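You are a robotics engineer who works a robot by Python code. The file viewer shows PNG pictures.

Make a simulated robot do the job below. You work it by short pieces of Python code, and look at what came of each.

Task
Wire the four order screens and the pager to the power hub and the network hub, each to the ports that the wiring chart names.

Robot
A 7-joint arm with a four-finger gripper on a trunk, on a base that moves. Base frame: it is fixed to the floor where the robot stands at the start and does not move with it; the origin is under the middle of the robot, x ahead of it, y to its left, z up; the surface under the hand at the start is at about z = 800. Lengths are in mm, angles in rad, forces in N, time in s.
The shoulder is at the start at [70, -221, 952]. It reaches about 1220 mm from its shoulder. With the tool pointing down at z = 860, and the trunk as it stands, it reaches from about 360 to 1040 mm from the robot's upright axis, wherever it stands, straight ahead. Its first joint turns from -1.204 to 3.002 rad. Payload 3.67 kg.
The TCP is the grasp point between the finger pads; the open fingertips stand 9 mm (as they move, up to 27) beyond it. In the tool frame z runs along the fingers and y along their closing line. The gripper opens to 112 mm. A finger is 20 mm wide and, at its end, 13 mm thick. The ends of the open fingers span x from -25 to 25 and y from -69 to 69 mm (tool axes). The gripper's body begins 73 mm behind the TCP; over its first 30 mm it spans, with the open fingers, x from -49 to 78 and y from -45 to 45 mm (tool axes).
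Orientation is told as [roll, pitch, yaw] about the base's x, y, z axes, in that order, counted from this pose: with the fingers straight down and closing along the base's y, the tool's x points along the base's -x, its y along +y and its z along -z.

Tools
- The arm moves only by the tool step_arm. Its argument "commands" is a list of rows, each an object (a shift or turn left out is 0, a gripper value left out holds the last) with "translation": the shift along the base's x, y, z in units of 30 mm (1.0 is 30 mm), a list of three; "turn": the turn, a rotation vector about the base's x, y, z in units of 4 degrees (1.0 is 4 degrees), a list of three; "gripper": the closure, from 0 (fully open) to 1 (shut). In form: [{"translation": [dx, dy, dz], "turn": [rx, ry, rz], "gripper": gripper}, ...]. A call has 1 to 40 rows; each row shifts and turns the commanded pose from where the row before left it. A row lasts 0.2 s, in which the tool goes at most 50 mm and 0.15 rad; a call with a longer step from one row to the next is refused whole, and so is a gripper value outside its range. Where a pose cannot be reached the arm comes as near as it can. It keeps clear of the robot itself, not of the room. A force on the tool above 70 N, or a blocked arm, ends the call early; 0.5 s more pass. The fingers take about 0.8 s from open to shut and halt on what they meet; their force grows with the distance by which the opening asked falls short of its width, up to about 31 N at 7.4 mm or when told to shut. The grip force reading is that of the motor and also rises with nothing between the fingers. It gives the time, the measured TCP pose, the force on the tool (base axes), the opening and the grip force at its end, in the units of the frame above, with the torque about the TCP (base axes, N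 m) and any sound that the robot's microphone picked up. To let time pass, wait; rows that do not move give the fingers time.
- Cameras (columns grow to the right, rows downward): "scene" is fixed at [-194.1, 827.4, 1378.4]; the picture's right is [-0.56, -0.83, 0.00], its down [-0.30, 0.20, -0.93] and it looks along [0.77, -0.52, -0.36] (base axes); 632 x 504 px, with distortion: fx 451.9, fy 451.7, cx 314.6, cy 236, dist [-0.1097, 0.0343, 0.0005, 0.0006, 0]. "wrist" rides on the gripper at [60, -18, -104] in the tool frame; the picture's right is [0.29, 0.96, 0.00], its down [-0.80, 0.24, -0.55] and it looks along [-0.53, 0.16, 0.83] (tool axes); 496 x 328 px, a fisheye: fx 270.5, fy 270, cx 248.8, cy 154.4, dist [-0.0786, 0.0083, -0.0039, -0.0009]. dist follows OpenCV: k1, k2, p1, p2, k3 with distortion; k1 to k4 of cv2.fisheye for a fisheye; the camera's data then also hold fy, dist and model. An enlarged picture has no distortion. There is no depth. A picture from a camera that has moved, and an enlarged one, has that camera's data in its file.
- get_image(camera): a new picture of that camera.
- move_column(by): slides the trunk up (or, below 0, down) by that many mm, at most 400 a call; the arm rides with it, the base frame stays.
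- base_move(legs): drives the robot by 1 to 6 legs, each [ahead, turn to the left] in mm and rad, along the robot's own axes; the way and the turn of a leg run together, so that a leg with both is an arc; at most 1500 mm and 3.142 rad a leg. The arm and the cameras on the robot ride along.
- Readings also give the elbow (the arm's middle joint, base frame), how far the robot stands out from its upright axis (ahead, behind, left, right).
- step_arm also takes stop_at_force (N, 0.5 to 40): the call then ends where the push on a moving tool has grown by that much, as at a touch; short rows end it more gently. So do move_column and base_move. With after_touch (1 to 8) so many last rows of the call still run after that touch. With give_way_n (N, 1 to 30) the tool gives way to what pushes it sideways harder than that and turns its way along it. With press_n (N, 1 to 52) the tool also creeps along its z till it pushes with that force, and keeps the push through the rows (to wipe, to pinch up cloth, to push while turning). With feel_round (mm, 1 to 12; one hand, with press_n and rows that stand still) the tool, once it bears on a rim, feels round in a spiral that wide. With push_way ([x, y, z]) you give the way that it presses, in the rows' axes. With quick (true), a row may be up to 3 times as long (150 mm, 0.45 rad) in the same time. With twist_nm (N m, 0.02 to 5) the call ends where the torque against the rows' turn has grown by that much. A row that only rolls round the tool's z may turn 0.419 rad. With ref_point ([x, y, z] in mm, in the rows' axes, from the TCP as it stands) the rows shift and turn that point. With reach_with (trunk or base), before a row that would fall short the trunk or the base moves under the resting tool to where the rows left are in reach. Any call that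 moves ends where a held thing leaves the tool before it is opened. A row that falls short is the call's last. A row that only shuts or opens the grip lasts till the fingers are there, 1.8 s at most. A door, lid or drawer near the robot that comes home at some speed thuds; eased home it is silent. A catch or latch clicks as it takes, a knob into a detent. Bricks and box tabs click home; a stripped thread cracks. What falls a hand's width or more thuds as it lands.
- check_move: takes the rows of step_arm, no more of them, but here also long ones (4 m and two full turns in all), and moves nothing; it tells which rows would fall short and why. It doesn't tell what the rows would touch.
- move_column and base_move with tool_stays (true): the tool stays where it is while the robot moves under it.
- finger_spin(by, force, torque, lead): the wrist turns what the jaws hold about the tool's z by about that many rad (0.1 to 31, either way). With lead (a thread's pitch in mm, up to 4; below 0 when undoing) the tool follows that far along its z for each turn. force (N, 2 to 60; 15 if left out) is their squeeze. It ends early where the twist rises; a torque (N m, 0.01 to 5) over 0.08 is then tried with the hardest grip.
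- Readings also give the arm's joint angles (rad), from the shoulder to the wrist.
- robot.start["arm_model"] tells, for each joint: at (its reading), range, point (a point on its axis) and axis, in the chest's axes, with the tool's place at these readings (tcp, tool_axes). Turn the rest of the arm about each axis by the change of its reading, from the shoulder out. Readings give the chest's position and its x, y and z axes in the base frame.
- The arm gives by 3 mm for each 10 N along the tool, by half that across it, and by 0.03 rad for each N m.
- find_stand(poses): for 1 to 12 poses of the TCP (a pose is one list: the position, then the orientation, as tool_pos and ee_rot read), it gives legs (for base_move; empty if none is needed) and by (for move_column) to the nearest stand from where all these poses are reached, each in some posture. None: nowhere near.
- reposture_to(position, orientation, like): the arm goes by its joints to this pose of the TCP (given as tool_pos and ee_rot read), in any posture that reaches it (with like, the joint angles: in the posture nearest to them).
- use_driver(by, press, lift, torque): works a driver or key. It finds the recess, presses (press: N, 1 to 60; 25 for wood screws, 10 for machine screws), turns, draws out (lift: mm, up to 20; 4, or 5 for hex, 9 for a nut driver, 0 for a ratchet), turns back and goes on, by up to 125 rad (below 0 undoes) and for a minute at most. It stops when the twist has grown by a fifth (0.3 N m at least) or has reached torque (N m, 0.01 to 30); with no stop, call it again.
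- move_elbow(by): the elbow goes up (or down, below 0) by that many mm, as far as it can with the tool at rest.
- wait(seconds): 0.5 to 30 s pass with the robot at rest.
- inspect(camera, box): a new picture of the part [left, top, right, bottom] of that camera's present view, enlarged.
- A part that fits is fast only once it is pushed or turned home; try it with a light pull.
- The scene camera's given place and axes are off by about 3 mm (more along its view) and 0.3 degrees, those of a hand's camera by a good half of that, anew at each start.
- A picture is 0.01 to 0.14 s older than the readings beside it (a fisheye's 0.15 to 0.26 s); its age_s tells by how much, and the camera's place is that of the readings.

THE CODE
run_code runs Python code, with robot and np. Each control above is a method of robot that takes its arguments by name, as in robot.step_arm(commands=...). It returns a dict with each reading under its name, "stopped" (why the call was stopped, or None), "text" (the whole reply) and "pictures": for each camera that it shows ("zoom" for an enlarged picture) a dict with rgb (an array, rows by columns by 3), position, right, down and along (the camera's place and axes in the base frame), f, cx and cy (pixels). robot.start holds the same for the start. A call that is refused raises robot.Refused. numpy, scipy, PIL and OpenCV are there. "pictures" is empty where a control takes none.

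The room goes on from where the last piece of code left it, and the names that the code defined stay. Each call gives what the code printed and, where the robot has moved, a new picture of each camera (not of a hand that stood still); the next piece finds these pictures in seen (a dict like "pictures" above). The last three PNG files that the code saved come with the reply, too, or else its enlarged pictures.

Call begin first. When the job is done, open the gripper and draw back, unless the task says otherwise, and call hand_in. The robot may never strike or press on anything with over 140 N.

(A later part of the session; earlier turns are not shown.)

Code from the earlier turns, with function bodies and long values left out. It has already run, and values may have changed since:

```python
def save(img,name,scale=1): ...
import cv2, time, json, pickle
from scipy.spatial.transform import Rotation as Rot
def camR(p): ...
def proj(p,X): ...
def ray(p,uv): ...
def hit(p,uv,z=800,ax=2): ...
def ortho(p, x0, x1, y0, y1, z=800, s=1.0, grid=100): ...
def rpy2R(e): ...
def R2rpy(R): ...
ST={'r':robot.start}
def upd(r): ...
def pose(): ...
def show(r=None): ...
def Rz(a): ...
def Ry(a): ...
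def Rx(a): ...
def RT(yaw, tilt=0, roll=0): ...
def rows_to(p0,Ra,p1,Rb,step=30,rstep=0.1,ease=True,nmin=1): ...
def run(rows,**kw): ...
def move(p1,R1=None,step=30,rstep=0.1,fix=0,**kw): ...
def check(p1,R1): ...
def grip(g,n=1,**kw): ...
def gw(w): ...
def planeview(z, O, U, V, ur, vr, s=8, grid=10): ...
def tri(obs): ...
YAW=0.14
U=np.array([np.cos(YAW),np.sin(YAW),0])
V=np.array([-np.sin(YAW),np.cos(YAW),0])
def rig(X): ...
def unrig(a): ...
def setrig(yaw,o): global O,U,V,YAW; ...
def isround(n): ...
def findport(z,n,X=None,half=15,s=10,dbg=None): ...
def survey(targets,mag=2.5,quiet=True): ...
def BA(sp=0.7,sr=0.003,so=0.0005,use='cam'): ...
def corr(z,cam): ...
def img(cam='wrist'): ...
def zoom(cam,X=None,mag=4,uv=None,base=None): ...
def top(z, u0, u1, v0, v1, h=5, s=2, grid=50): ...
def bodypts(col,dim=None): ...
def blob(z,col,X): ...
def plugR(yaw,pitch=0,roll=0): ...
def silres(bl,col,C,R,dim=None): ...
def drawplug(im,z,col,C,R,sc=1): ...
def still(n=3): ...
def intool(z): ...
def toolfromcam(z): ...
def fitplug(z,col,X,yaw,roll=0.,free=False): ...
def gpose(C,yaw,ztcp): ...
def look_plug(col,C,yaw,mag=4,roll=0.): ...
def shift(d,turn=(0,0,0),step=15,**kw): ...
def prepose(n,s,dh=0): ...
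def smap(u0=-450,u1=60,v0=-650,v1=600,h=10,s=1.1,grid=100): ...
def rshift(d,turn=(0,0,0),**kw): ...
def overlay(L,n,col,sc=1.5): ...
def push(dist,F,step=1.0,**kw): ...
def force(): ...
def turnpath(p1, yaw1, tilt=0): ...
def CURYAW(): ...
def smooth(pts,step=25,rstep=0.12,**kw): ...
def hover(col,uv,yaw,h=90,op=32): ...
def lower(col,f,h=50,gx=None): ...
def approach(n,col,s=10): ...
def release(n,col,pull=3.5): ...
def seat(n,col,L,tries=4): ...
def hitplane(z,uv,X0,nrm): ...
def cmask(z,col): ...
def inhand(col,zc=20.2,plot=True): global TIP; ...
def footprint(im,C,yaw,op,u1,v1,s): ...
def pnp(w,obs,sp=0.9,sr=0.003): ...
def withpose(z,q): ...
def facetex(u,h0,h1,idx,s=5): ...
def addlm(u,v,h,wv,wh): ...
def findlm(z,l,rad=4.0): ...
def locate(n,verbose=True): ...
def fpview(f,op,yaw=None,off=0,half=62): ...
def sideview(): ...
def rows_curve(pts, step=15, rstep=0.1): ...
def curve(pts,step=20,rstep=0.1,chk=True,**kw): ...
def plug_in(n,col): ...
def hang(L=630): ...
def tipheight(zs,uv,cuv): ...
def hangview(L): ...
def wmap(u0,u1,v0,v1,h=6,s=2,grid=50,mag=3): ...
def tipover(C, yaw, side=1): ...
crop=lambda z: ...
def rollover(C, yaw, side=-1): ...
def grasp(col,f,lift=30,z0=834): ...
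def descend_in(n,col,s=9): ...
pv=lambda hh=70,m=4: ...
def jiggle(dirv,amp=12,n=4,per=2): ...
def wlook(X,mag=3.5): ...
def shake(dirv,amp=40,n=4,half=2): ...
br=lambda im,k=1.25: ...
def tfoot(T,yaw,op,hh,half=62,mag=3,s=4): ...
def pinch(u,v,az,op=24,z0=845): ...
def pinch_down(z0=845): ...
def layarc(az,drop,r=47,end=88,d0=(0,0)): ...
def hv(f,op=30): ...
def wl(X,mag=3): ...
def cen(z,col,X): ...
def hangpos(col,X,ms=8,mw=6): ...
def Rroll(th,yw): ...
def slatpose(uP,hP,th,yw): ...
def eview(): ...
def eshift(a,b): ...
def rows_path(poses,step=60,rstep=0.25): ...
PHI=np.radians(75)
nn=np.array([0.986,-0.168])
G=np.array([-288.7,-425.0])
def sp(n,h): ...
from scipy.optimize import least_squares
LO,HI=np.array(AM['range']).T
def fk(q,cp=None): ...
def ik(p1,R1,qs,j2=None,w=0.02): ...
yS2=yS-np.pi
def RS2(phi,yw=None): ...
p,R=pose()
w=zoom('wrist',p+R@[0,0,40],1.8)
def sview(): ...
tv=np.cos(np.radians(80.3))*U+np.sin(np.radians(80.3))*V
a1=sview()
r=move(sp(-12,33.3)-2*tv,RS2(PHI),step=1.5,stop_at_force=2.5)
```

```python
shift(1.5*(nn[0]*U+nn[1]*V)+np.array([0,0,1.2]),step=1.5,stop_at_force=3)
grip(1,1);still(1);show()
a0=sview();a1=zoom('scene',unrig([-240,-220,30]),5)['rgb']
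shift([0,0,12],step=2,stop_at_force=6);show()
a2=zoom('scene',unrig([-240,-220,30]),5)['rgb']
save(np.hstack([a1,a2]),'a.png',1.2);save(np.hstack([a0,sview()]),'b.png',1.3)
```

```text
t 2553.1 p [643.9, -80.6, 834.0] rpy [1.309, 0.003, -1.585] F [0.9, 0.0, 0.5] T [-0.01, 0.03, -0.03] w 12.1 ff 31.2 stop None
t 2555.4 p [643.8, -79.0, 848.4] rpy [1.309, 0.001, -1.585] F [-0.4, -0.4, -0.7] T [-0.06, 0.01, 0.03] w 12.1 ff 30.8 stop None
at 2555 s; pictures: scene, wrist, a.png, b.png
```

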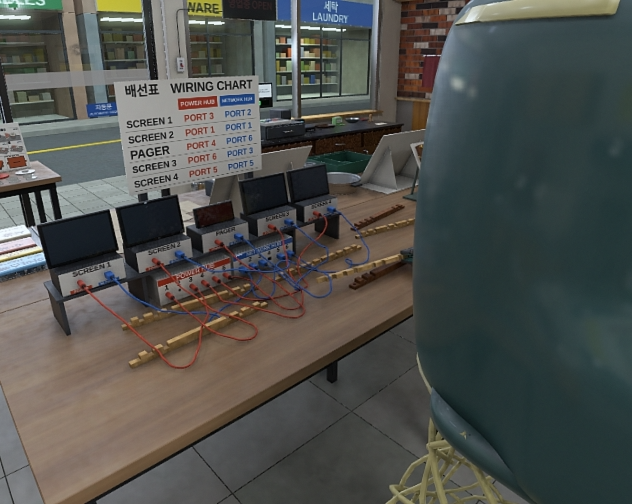

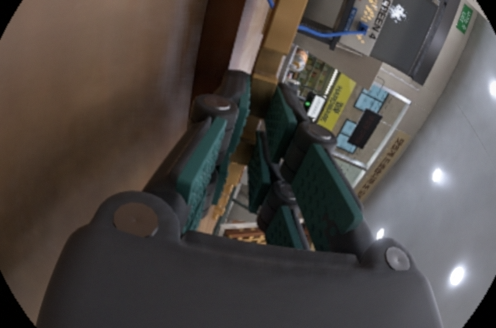

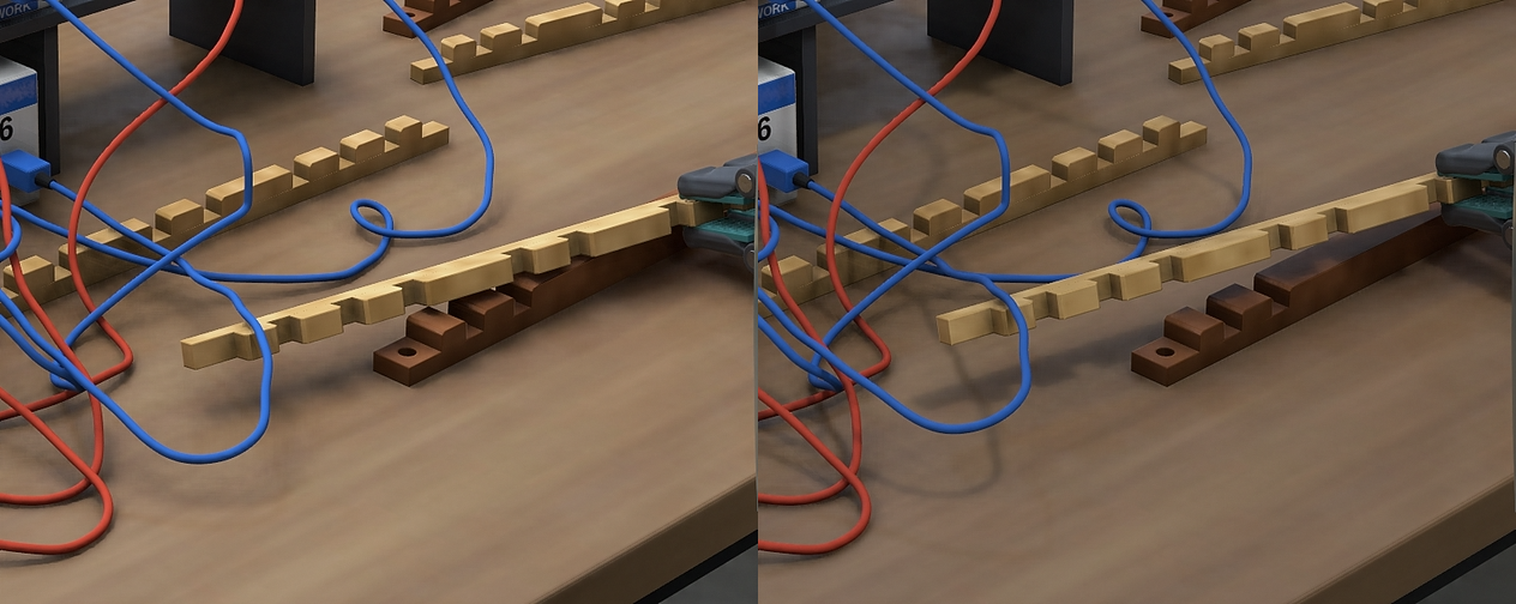

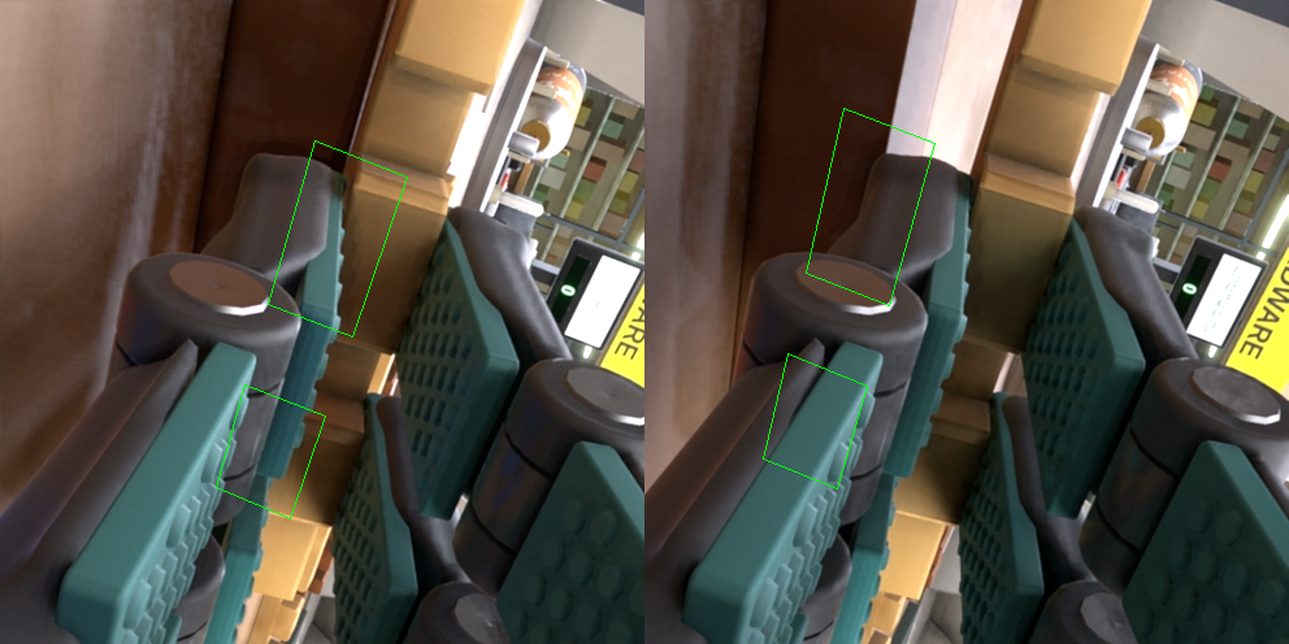

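```python
p,R=pose();C0=rig(p+25*R[:,2]);print(C0)
C1=np.array([-203,-396,40.0]);yF=YAW+np.radians(88.6)-np.pi;ims=[]
for k,ph in enumerate([60,45,30,15,0]):
    t=(k+1)/5;Cc=C0*(1-t)+C1*t;Rk=RS2(np.radians(ph),yS2*(1-t)+yF*t)
    r=move(unrig(Cc)-25*Rk[:,2],Rk,step=4,rstep=0.035,stop_at_force=6);print(ph,r['joint angles'],r['elbow'],r['wrist_force'],r['gripper_width'])
    if k in(0,2,4): ims.append(zoom('scene',unrig([-210,-230,30]),4.5)['rgb'])
    if r['stopped'] or 'out of reach' in r['text']: print(r['text']);break
save(np.hstack(ims),'a.png')
```

```text
[-276.01 -430.41   41.93]
60 [2.772, 1.894, -0.262, 2.241, -0.195, 0.813, -0.12] [147.3, -403.2, 1113.0] [-0.1, -0.3, -0.3] 12.1
45 [2.901, 1.96, -0.197, 2.232, 0.351, 0.948, -0.576] [161.6, -386.3, 1082.1] [0.1, 0.7, -1.4] 12.1
short by [-13.17  -4.82  -2.92] time: 2562.6
tool_pos: [682.4, -57.9, 859.5]
ee_rot: [0.653, 0.0, -1.51]
wrist_force: [0.1, -1.1, -0.3]
torque: [-0.08, -0.04, 0.03]
gripper_width: 12.1
finger_force: 31.0
joint angles: [2.958, 2.232, -0.024, 2.199, 0.55, 1.211, -0.977]
elbow: [149.8, -321.0, 969.6]
out of reach, approached as far a
30 [2.958, 2.232, -0.024, 2.199, 0.55, 1.211, -0.977] [149.8, -321.0, 969.6] [0.1, -1.1, -0.3] 12.1
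time: 2562.6
tool_pos: [682.4, -57.9, 859.5]
ee_rot: [0.653, 0.0, -1.51]
wrist_force: [0.1, -1.1, -0.3]
torque: [-0.08, -0.04, 0.03]
gripper_width: 12.1
finger_force: 31.0
joint angles: [2.958, 2.232, -0.024, 2.199, 0.55, 1.211, -0.977]
elbow: [149.8, -321.0, 969.6]
out of reach, approached as far as the arm can: row 7 (row 7: joint 1 at its end (1 is at the shoulder); short by 4.0 mm and 0.017 rad)
joints allow a turn about the tool's z of: [4.014, -2.094]
trunk travel left (down, up): [-737.0, 103.0]
robot x, y, heading: [24.3, 302.5, 0.115]
stands out: [644.0, 280.0, 300.0, 730.0]
chest position: [25.0, 300.8, 1287.9]
chest axes: [[0.9931, 0.1174, -0.0002], [-0.1174, 0.9931, 0.0007], [0.0003, -0.0007, 1.0]]
at 2563 s; pictures: scene, wrist, a.png
```

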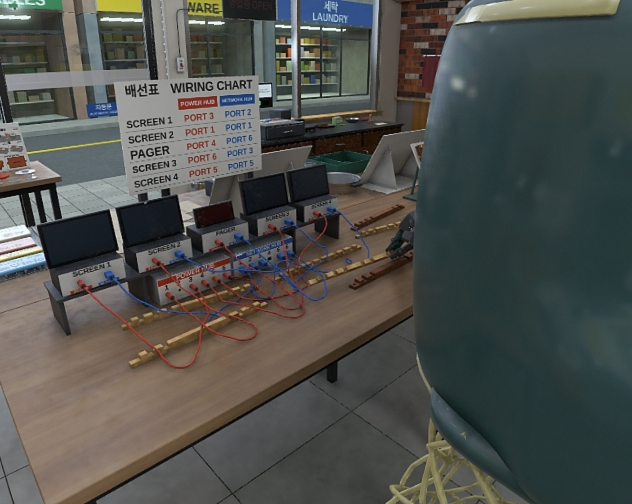

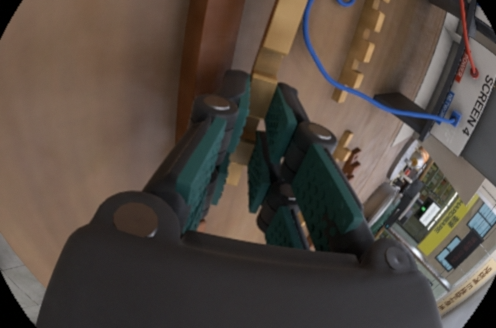

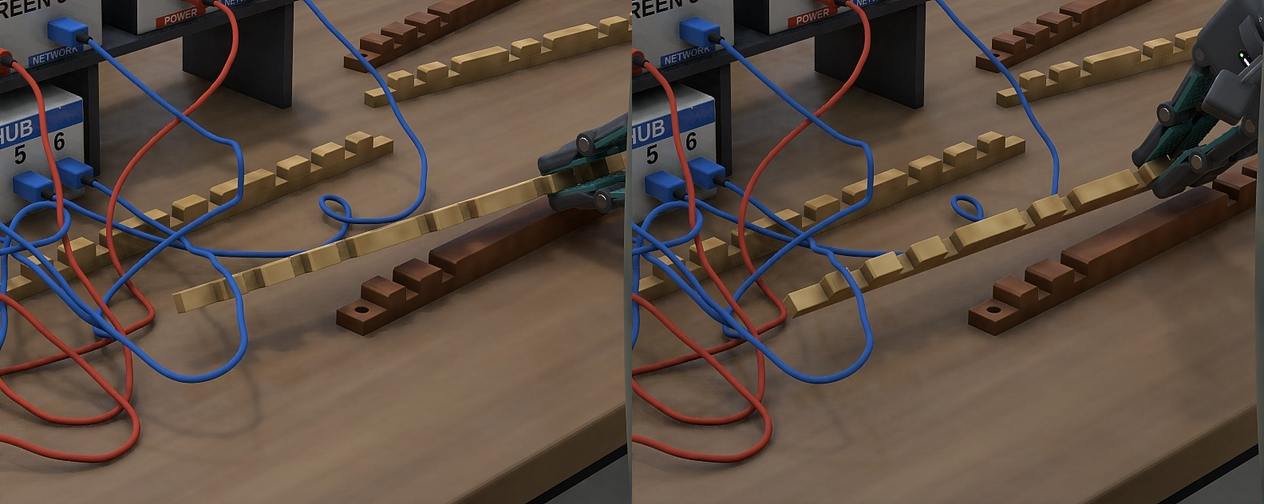

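```python
p0_=pose()[0]
r=upd(robot.move_elbow(by=350));print(r['joint angles'],r['elbow'],pose()[0]-p0_,r['text'][-300:])
```

```text
[2.958, 2.231, -0.024, 2.199, 0.55, 1.211, -0.976] [147.8, -319.3, 965.9] [-0.1  0.   0.4] h, approached as far as the arm can: row 1
trunk travel left (down, up): [-737.0, 103.0]
robot x, y, heading: [24.3, 302.5, 0.115]
stands out: [644.0, 280.0, 300.0, 731.0]
chest position: [24.9, 300.9, 1287.9]
chest axes: [[0.9931, 0.1173, -0.0001], [-0.1173, 0.9931, 0.0007], [0.0002, -0.0006, 1.0]]
at 2563 s; pictures: scene, wrist
```

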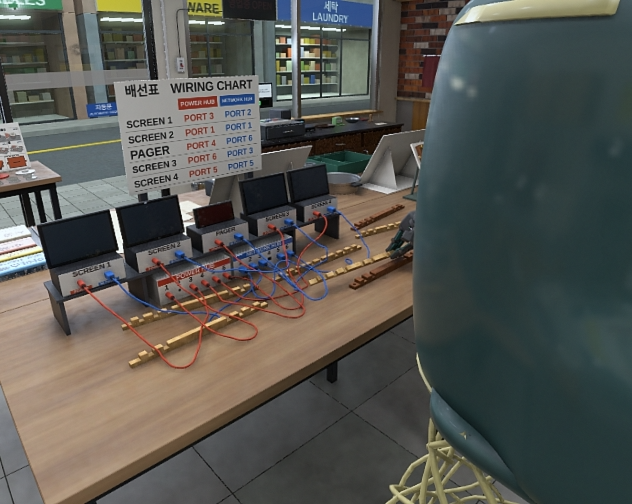

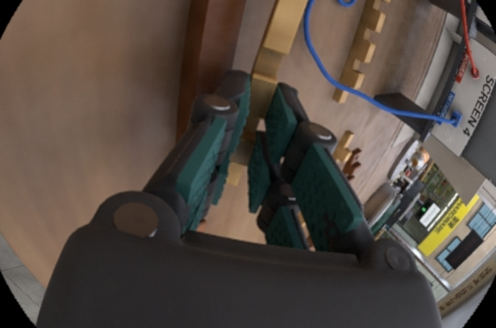

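```python
p,R=pose();q=np.array(ST['r']['joint angles'])
for j2 in np.arange(2.2,0.5,-0.15):
    q,e,el=ik(p,R,q,j2,0.002);print(round(j2,2),q.round(2),round(e,1),el.round())
```

```text
2.2 [ 2.96  2.2  -0.04  2.2   0.55  1.19 -0.95] 0.0 [ 149. -330.  979.]
2.05 [ 2.97  2.06 -0.14  2.2   0.56  1.1  -0.81] 1.7 [ 166. -365. 1036.]
1.9 [ 2.97  1.96 -0.2   2.21  0.56  1.01 -0.71] 6.2 [ 177. -387. 1082.]
1.75 [ 2.97  1.87 -0.25  2.21  0.55  0.93 -0.63] 11.1 [ 185. -400. 1120.]
1.6 [ 2.97  1.81 -0.28  2.21  0.54  0.87 -0.57] 16.2 [ 191. -409. 1151.]
1.45 [ 2.97  1.75 -0.32  2.22  0.53  0.81 -0.51] 21.3 [ 196. -415. 1178.]
1.3 [ 2.97  1.7  -0.34  2.22  0.52  0.76 -0.47] 26.4 [ 200. -419. 1202.]
1.15 [ 2.97  1.66 -0.36  2.22  0.51  0.72 -0.42] 31.5 [ 204. -421. 1223.]
1.0 [ 2.97  1.62 -0.38  2.23  0.5   0.68 -0.39] 36.6 [ 207. -423. 1242.]
0.85 [ 2.97  1.59 -0.4   2.23  0.49  0.65 -0.35] 41.7 [ 210. -423. 1260.]
0.7 [ 2.21  0.7  -0.1   2.2  -0.13  0.67  1.02] 0.0 [ 497. -206. 1494.]
0.55 [ 2.18  0.55 -0.17  2.2  -0.25  0.7   1.27] 0.0 [ 531. -141. 1511.]
at 2563 s; pictures: none, as the robot has not moved
```

```python
def ikdz(p1,R1,qs,j2,j1=None):
    cp=np.array(ST['r']['chest position'])
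    def f(x):
        q=x[:7];p,R,_=fk(q,cp+[0,0,x[7]*100]);e=[*(p-p1)/100,*Rot.from_matrix(R@R1.T).as_rotvec()*2,*(0.001*(q-qs)),q[1]-j2]
        if j1 is not None: e.append(0.1*(q[0]-j1))
        return e
    s=least_squares(f,np.r_[np.clip(qs,LO+1e-3,HI-1e-3),-0.5],bounds=(np.r_[LO,-6],np.r_[HI,1]));p,R,pts=fk(s.x[:7],cp+[0,0,s.x[7]*100]);return s.x,np.linalg.norm(p-p1),pts[3]
q=np.array(ST['r']['joint angles'])
for t,ph in [(0.0,75),(0.2,60),(0.4,45),(0.2,45),(0.1,55)]:
    Cc=C0*(1-t)+C1*t;Rk=RS2(np.radians(ph),yS2*(1-t)+yF*t);pk=unrig(Cc)-25*Rk[:,2]
    for j1 in (2.3,2.7):
        x,e,el=ikdz(pk,Rk,q,np.pi/2,j1);print(t,ph,x.round(2),round(e,1),el.round())
```

```text
0.0 75 [ 2.3   1.57  0.08  2.37 -0.58  1.03  0.43 -1.09] 0.0 [ 208. -424. 1153.]
0.0 75 [ 2.7   1.57 -0.32  2.37 -0.58  1.03  0.43 -1.09] 0.0 [ 208. -424. 1153.]
0.2 60 [ 2.3   1.57  0.23  2.37 -0.11  0.89  0.13 -0.94] 0.0 [ 211. -424. 1173.]
0.2 60 [ 2.7   1.57 -0.17  2.37 -0.11  0.89  0.13 -0.94] 0.0 [ 211. -424. 1173.]
0.4 45 [ 2.3   1.57  0.52  2.36  0.58  0.94 -0.35 -1.45] 0.0 [ 216. -423. 1131.]
0.4 45 [ 2.7   1.57  0.12  2.36  0.58  0.94 -0.35 -1.45] 0.0 [ 216. -423. 1131.]
0.2 45 [ 2.3   1.57  0.41  2.36  0.45  0.92 -0.24 -1.04] 0.0 [ 214. -423. 1169.]
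0.2 45 [ 2.7   1.57  0.01  2.36  0.45  0.92 -0.24 -1.04] 0.0 [ 214. -423. 1169.]
0.1 55 [ 2.3   1.57  0.24  2.36  0.02  0.89  0.05 -0.79] 0.0 [ 211. -424. 1188.]
0.1 55 [ 2.7   1.57 -0.16  2.36  0.02  0.89  0.05 -0.79] 0.0 [ 211. -424. 1188.]
at 2563 s; pictures: none, as the robot has not moved
```

```python
def spose(t,ph,dh=0):
    Cc=C0*(1-t)+C1*t+[0,0,dh];Rk=RS2(np.radians(ph),yS2*(1-t)+yF*t);return unrig(Cc)-25*Rk[:,2],Rk
r=move(*spose(0.22,58),step=4,rstep=0.035,stop_at_force=6);print(r['joint angles'],r['elbow'])
p,R=pose();x,e,el=ikdz(p,R,np.array(r['joint angles']),np.pi/2,2.6);print(x.round(2))
r=upd(robot.move_column(by=float(x[7]*100),tool_stays=True));print(r['joint angles'],r['elbow'],pose()[0]-p,r['stopped'])
p,R=pose();x,e,el=ikdz(p,R,np.array(r['joint angles']),np.pi/2,2.6);print(x.round(2))
r=upd(robot.move_elbow(by=350));print(r['joint angles'],r['elbow'],pose()[0]-p,r['gripper_width'])
```

```text
short by [ 2.55 -0.55  3.15] time: 2566.3
tool_pos: [664.0, -70.3, 857.9]
ee_rot: [1.007, -0.001, -1.551]
wrist_force: [0.4, 0.0, 0.1]
torque: [-0.06, -0.01, 0.02]
gripper_width: 12.1
finger_force: 31.0
joint angles: [2.714, 2.302, 0.059, 2.244, 0.143, 0.834, -0.794]
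elbow: [55.8, -310.6, 959.2]
joints allow a turn about the to
[2.714, 2.302, 0.059, 2.244, 0.143, 0.834, -0.794] [55.8, -310.6, 959.2]
[ 2.6   1.57 -0.04  2.36 -0.02  0.88  0.07 -0.93]
[2.724, 2.192, 0.161, 2.365, 0.281, 0.972, -0.768] [83.4, -342.3, 905.3] [-0.2 -0.3  0.5] None
[ 2.6   1.57 -0.04  2.36 -0.02  0.88  0.06 -0.01]
[2.58, 1.583, -0.009, 2.367, -0.01, 0.883, 0.047] [206.9, -423.1, 1166.7] [ 0.4 -0.1 -0.5] 12.1
at 2571 s; pictures: scene, wrist
```

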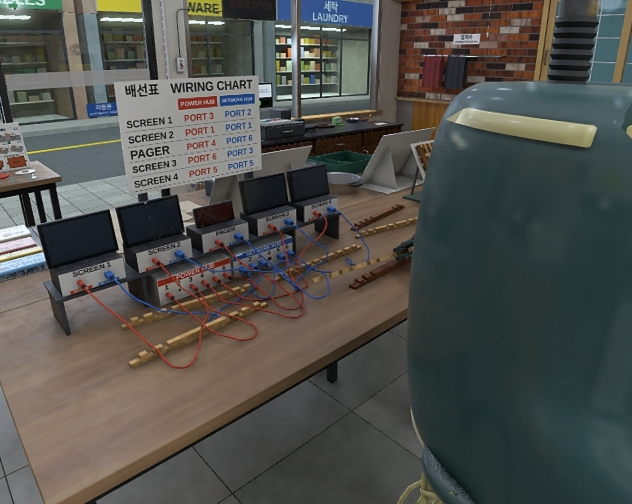

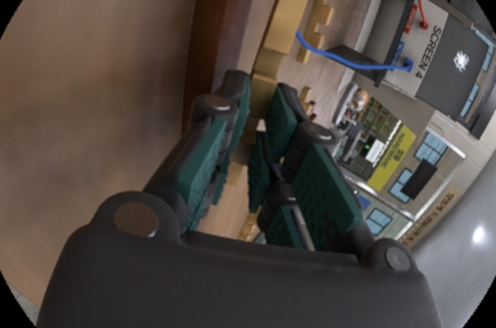

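```python
p,R=pose()
r=upd(robot.move_elbow(by=200));print(r['joint angles'],r['elbow'],pose()[0]-p,r['gripper_width'],[l for l in r['text'].split('\n') if 'reach' in l or 'elbow' in l])
```

```text
[2.576, 1.545, -0.026, 2.368, -0.031, 0.883, 0.103] [218.9, -420.6, 1184.8] [ 0.1  1.3 -2. ] 12.1 ['elbow: [218.9, -420.6, 1184.8]', 'out of reach, approached as far as the arm can: row 1']
at 2572 s; pictures: scene, wrist
```

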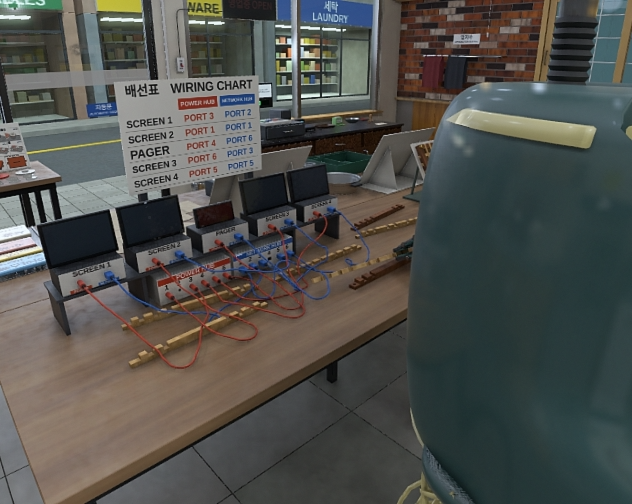

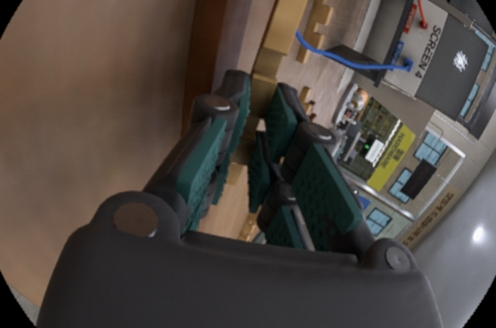

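```python
r=upd(robot.move_elbow(by=60));print(r['joint angles'],r['elbow'])
r=move(*spose(0.3,54,4),step=3,rstep=0.02,stop_at_force=6);print(r['joint angles'],r['elbow'])
if r['joint angles'][1]<1.55:
    for k in range(2):
        r=upd(robot.move_elbow(by=120));print(r['joint angles'],r['elbow'],rig(pose()[0]))
```

```text
[2.506, 1.417, -0.026, 2.365, -0.105, 0.894, 0.281] [256.3, -411.7, 1237.0]
[2.508, 1.347, -0.012, 2.361, -0.002, 0.866, 0.276] [276.3, -404.2, 1265.0]
[2.456, 0.998, -0.136, 2.365, -0.185, 0.899, 0.756] [372.9, -325.1, 1383.6] [-273.95 -416.93   60.9 ]
[2.299, 0.489, -0.302, 2.363, -0.375, 1.063, 1.407] [507.1, -120.9, 1467.8] [-274.05 -416.92   61.  ]
at 2578 s; pictures: scene, wrist
```

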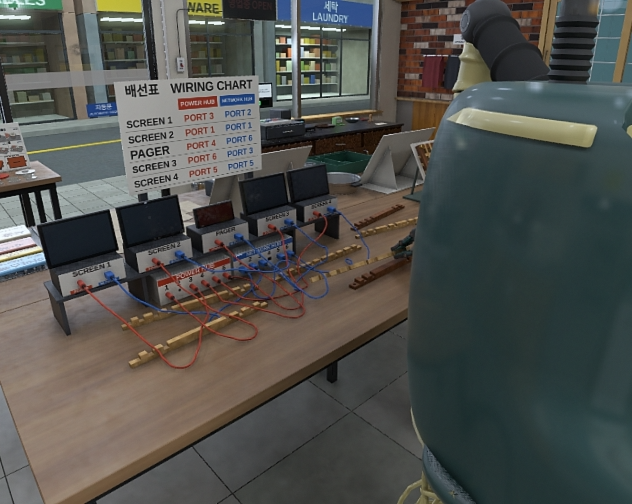

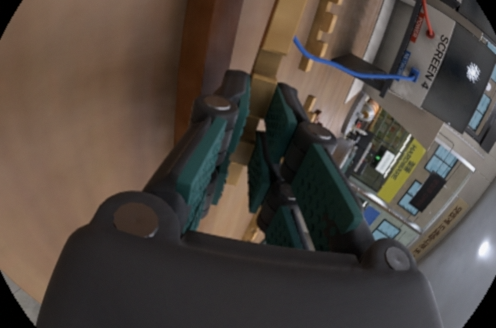

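```python
for t,ph in [(0.45,42),(0.6,30),(0.75,20),(0.9,10),(1,0)]:
    r=move(*spose(t,ph,2),step=4,rstep=0.03,stop_at_force=6);print(ph,r['joint angles'],r['elbow'],r['wrist_force'],r['gripper_width'])
    if r['stopped'] or 'out of reach' in r['text']: print(r['text']);break
    if r['joint angles'][1]>1.15: r=upd(robot.move_elbow(by=70));print('  up',r['joint angles'])
p,R=pose()
z=zoom('scene',unrig([-200,-230,30]),4.5)['rgb'];w=zoom('wrist',p+R@[30,0,30],1.6)['rgb']
save(np.hstack([z[:496],w]),'a.png',1.4)
```

```text
42 [2.367, 0.419, -0.298, 2.309, -0.356, 0.73, 1.463] [500.5, -89.1, 1506.2] [-0.7, 0.4, -0.9] 12.1
30 [2.41, 0.368, -0.281, 2.234, -0.368, 0.398, 1.517] [491.2, -64.5, 1528.6] [0.0, 0.5, -1.1] 12.1
20 [2.414, 0.349, -0.234, 2.133, -0.363, 0.108, 1.538] [489.1, -55.2, 1535.5] [-0.4, -0.5, -1.3] 12.1
10 [2.398, 0.339, -0.187, 2.035, -0.347, -0.15, 1.536] [496.7, -49.1, 1529.6] [0.2, -0.1, -0.1] 12.1
0 [2.361, 0.339, -0.136, 1.918, -0.342, -0.422, 1.532] [509.6, -42.7, 1516.3] [0.8, 0.6, -0.4] 12.1
at 2590 s; pictures: scene, wrist, a.png
```

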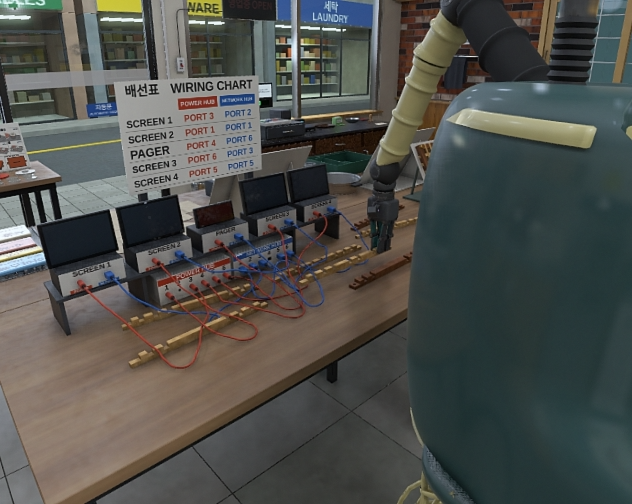

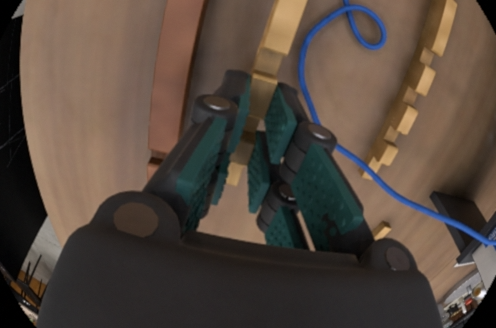

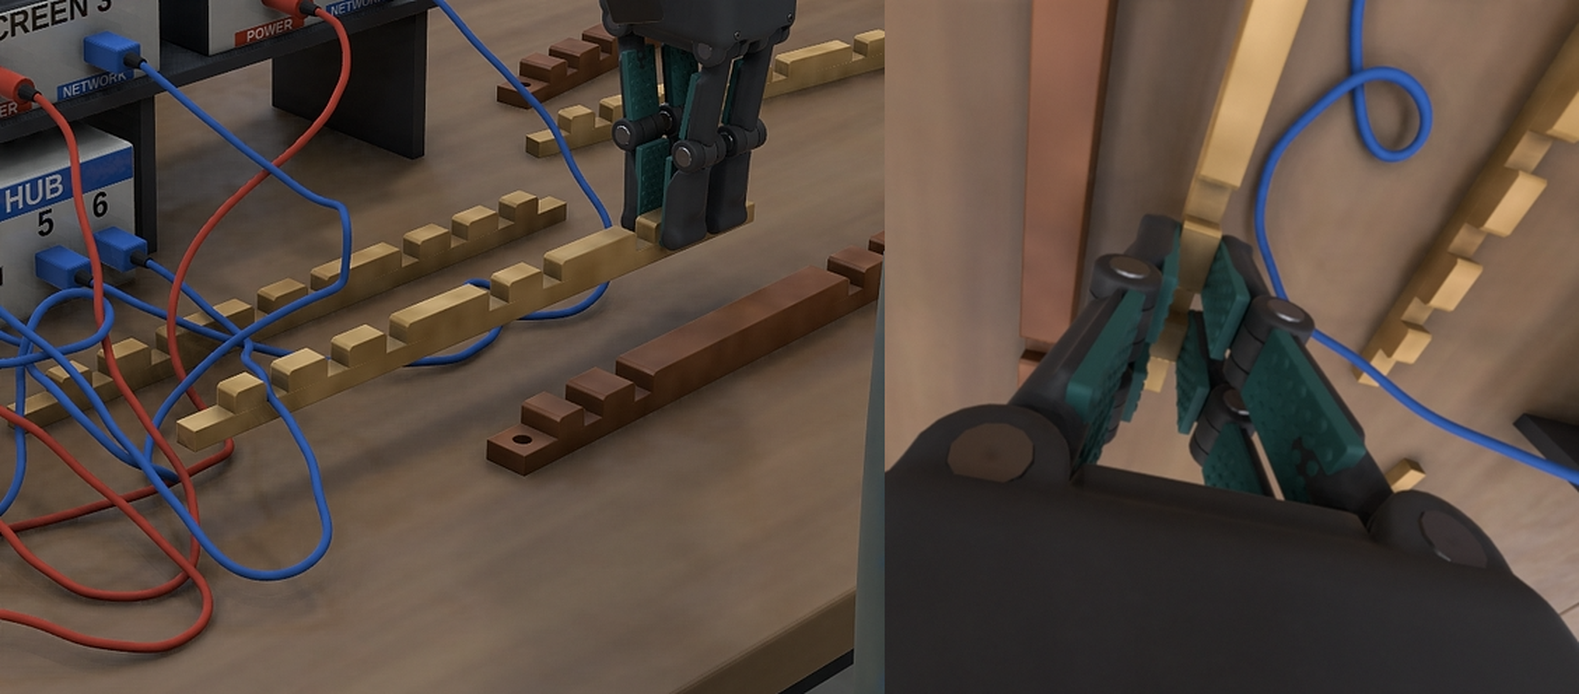

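```python
upd(robot.wait(seconds=0.5))
print(ST['r']['text'])
z=zoom('scene',unrig([-197,-140,35]),6)
save(z['rgb'],'z1.png',2)
z=zoom('scene',unrig([-200,-270,35]),3)
save(z['rgb'],'z2.png',2)
```

```text
time: 2590.4
tool_pos: [733.9, -33.6, 868.7]
ee_rot: [-0.004, 0.003, -1.438]
wrist_force: [-0.7, 0.5, -0.7]
mean force: [-0.27, -0.33, -0.21]
torque: [-0.05, -0.01, 0.0]
gripper_width: 12.1
finger_force: 30.7
joint angles: [2.361, 0.339, -0.136, 1.918, -0.342, -0.422, 1.532]
elbow: [509.6, -42.7, 1516.3]
trunk travel left (down, up): [-641.0, 199.0]
robot x, y, heading: [24.3, 302.5, 0.115]
stands out: [721.0, 280.0, 300.0, 481.0]
chest position: [26.4, 299.7, 1192.8]
chest axes: [[0.9931, 0.1174, -0.0003], [-0.1174, 0.9931, 0.0005], [0.0003, -0.0005, 1.0]]
at 2590 s; pictures: scene, wrist, z1.png, z2.png
```

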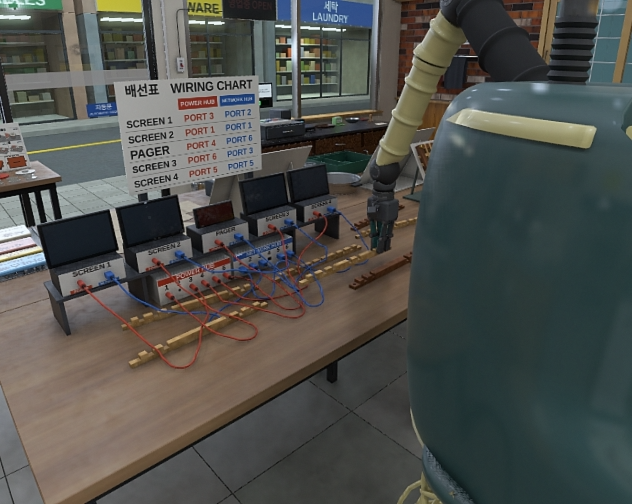

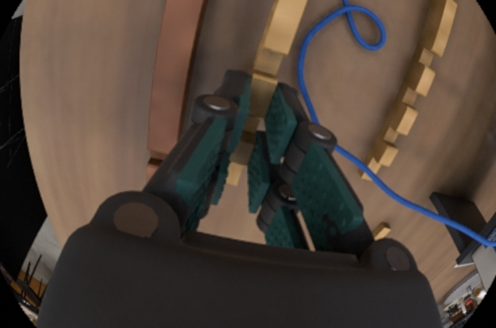

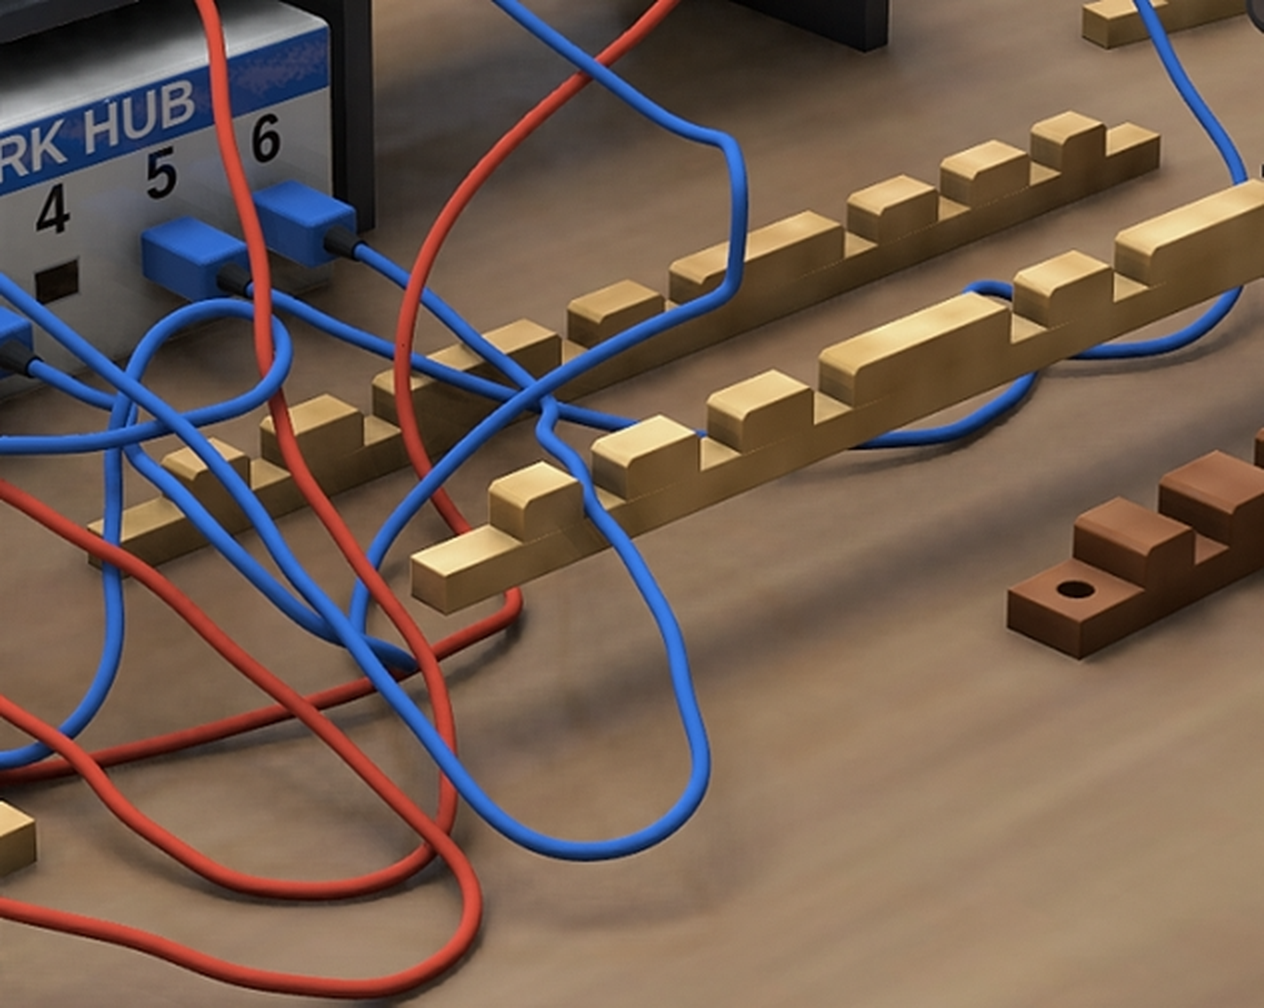

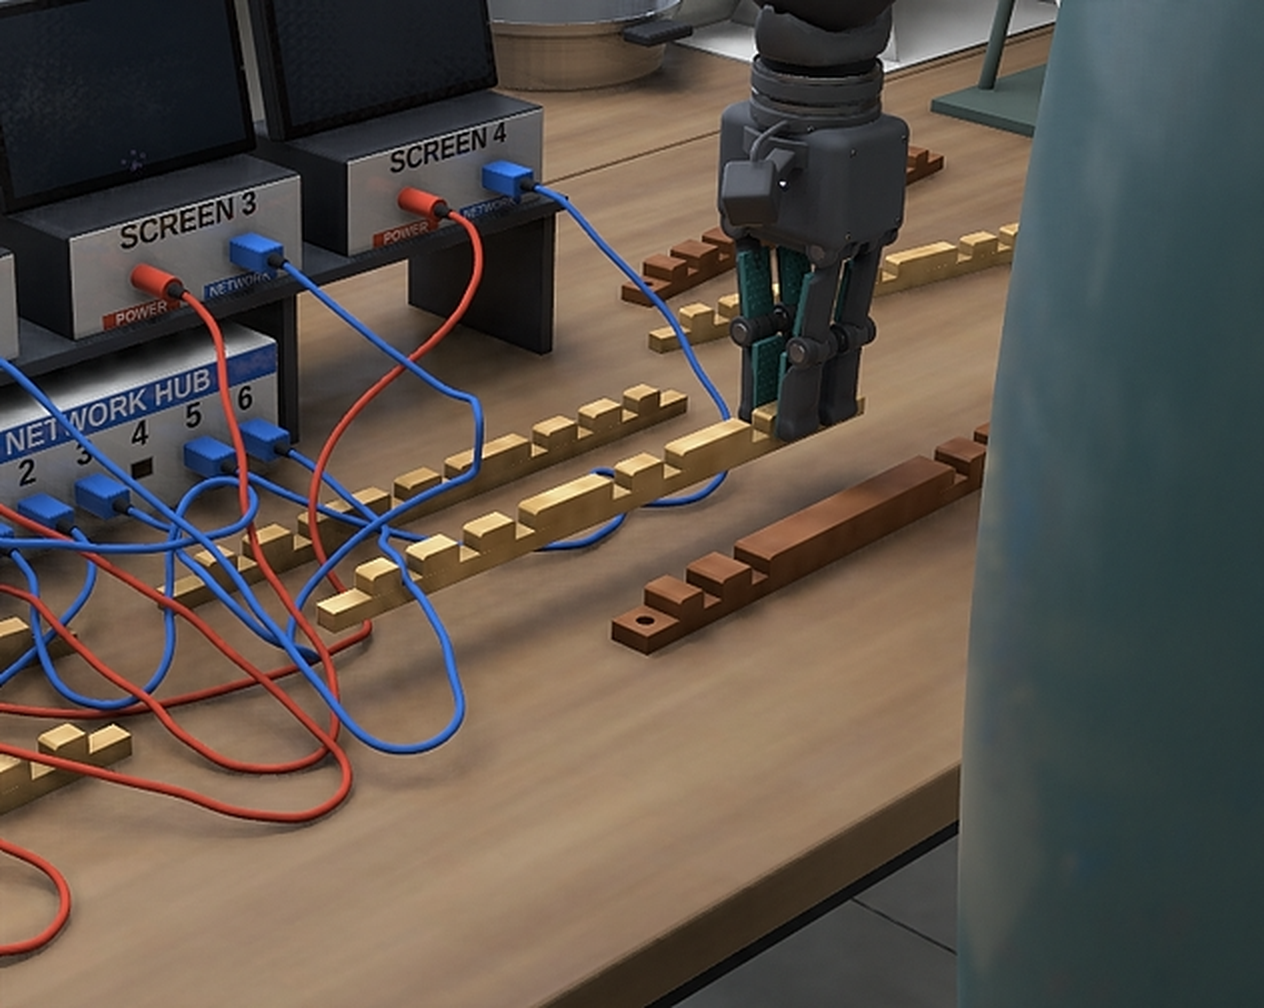

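```python
upd(robot.step_arm(commands=[dict(translation=[0,0,-2/30])]*11,stop_at_force=2.5)); show()
z=zoom('scene',unrig([-197,-140,15]),6)
save(z['rgb'],'z1.png',2)
z=zoom('scene',unrig([-200,-330,15]),6)
save(z['rgb'],'z2.png',2)
```

```text
t 2593.0 p [735.2, -36.1, 845.8] rpy [-0.004, 0.003, -1.438] F [0.1, -0.1, 0.0] T [-0.05, -0.03, 0.0] w 12.1 ff 30.7 stop None
at 2593 s; pictures: scene, wrist, z1.png, z2.png
```

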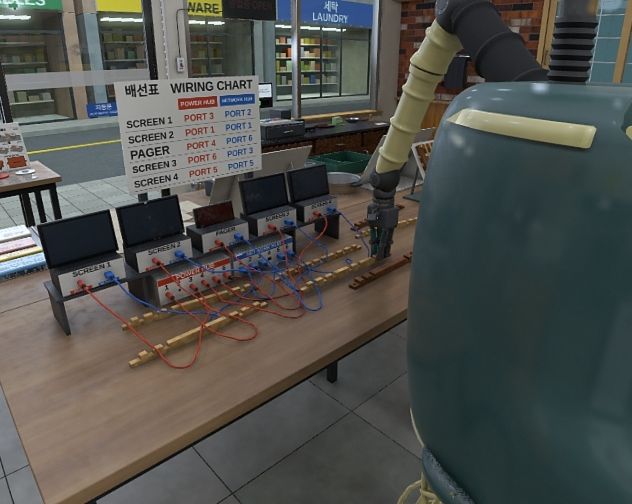

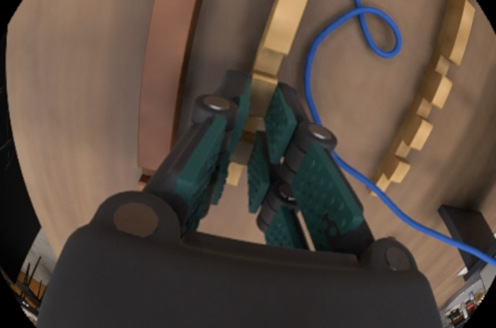

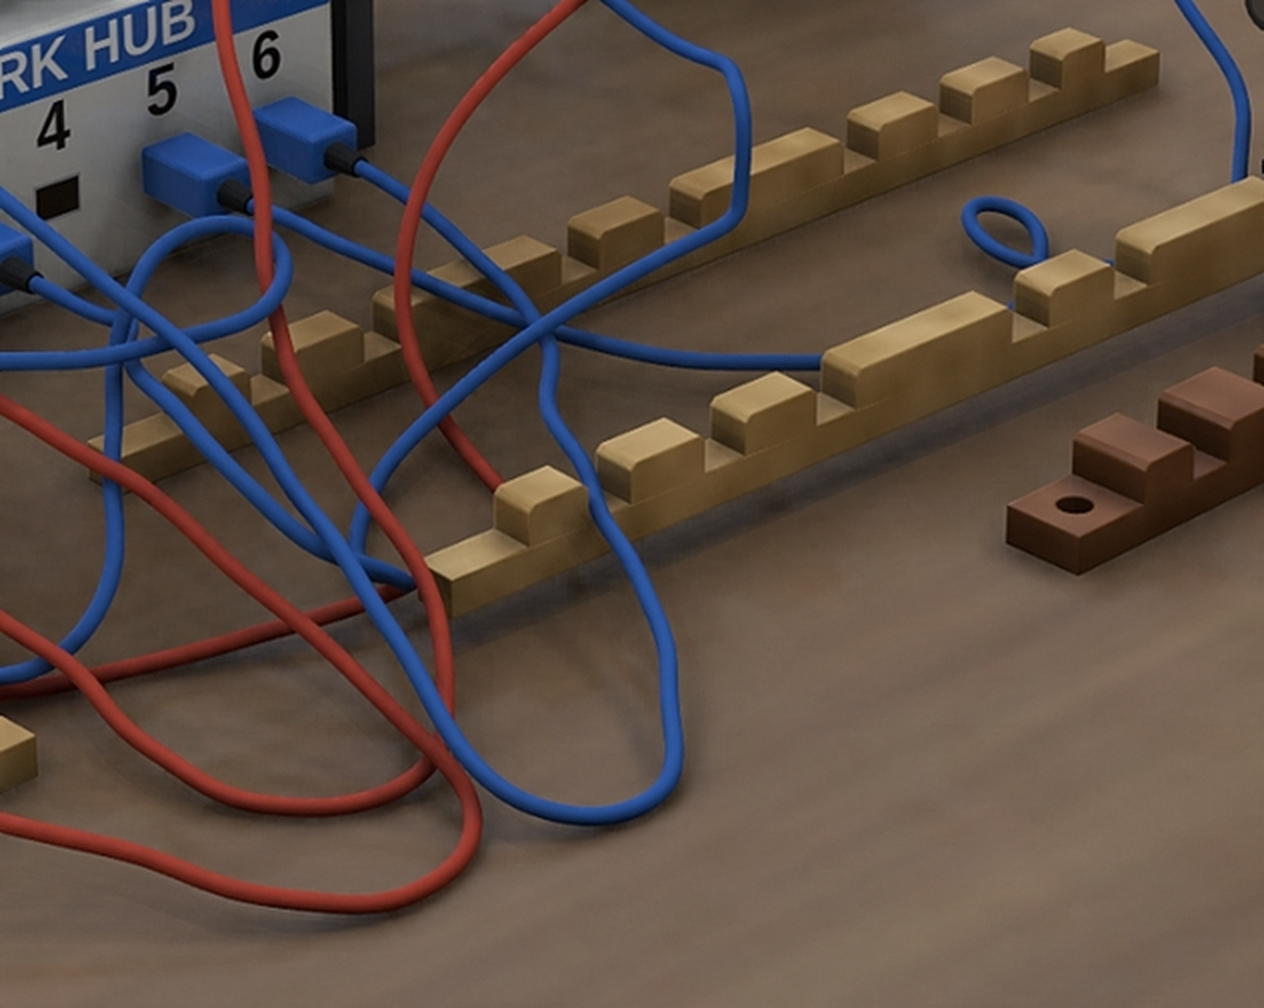

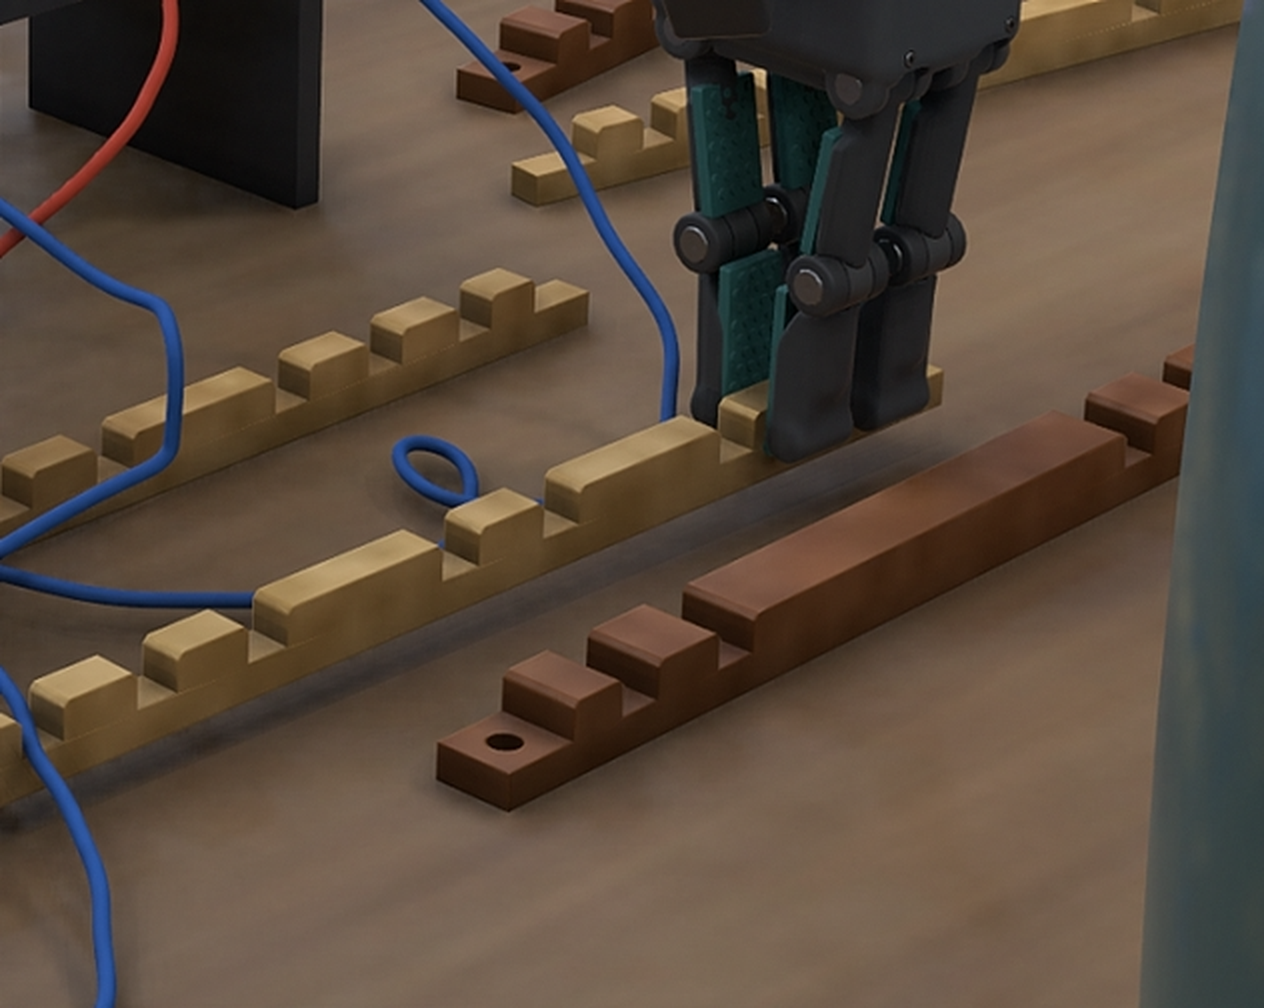

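```python
upd(robot.step_arm(commands=[dict(translation=[0,0,-0.7/30])]*24,stop_at_force=2.0)); show()
upd(robot.wait(seconds=0.6)); print(ST['r']['text'][:260])
z=zoom('scene',unrig([-197,-140,15]),6)
save(z['rgb'],'z1.png',2)
z=zoom('scene',unrig([-200,-330,15]),6)
save(z['rgb'],'z2.png',2)
```

```text
t 2597.3 p [734.1, -32.8, 834.3] rpy [-0.004, 0.0, -1.44] F [0.0, 1.1, 0.7] T [-0.06, -0.02, -0.03] w 12.1 ff 31.4 stop stopped in row 19: the force on the tool changed by as much as was asked; the commanded pose now lies on the row's line, as far along as the tool got
time: 2598.0
tool_pos: [736.4, -34.6, 835.0]
ee_rot: [-0.003, -0.005, -1.44]
wrist_force: [-0.1, 0.0, -0.6]
mean force: [0.07, -0.01, 0.12]
torque: [-0.1, -0.03, -0.01]
gripper_width: 12.1
finger_force: 31.2
joint angles: [2.299, 0.333, -0.134, 1.902, -0.333,
at 2598 s; pictures: scene, wrist, z1.png, z2.png
```

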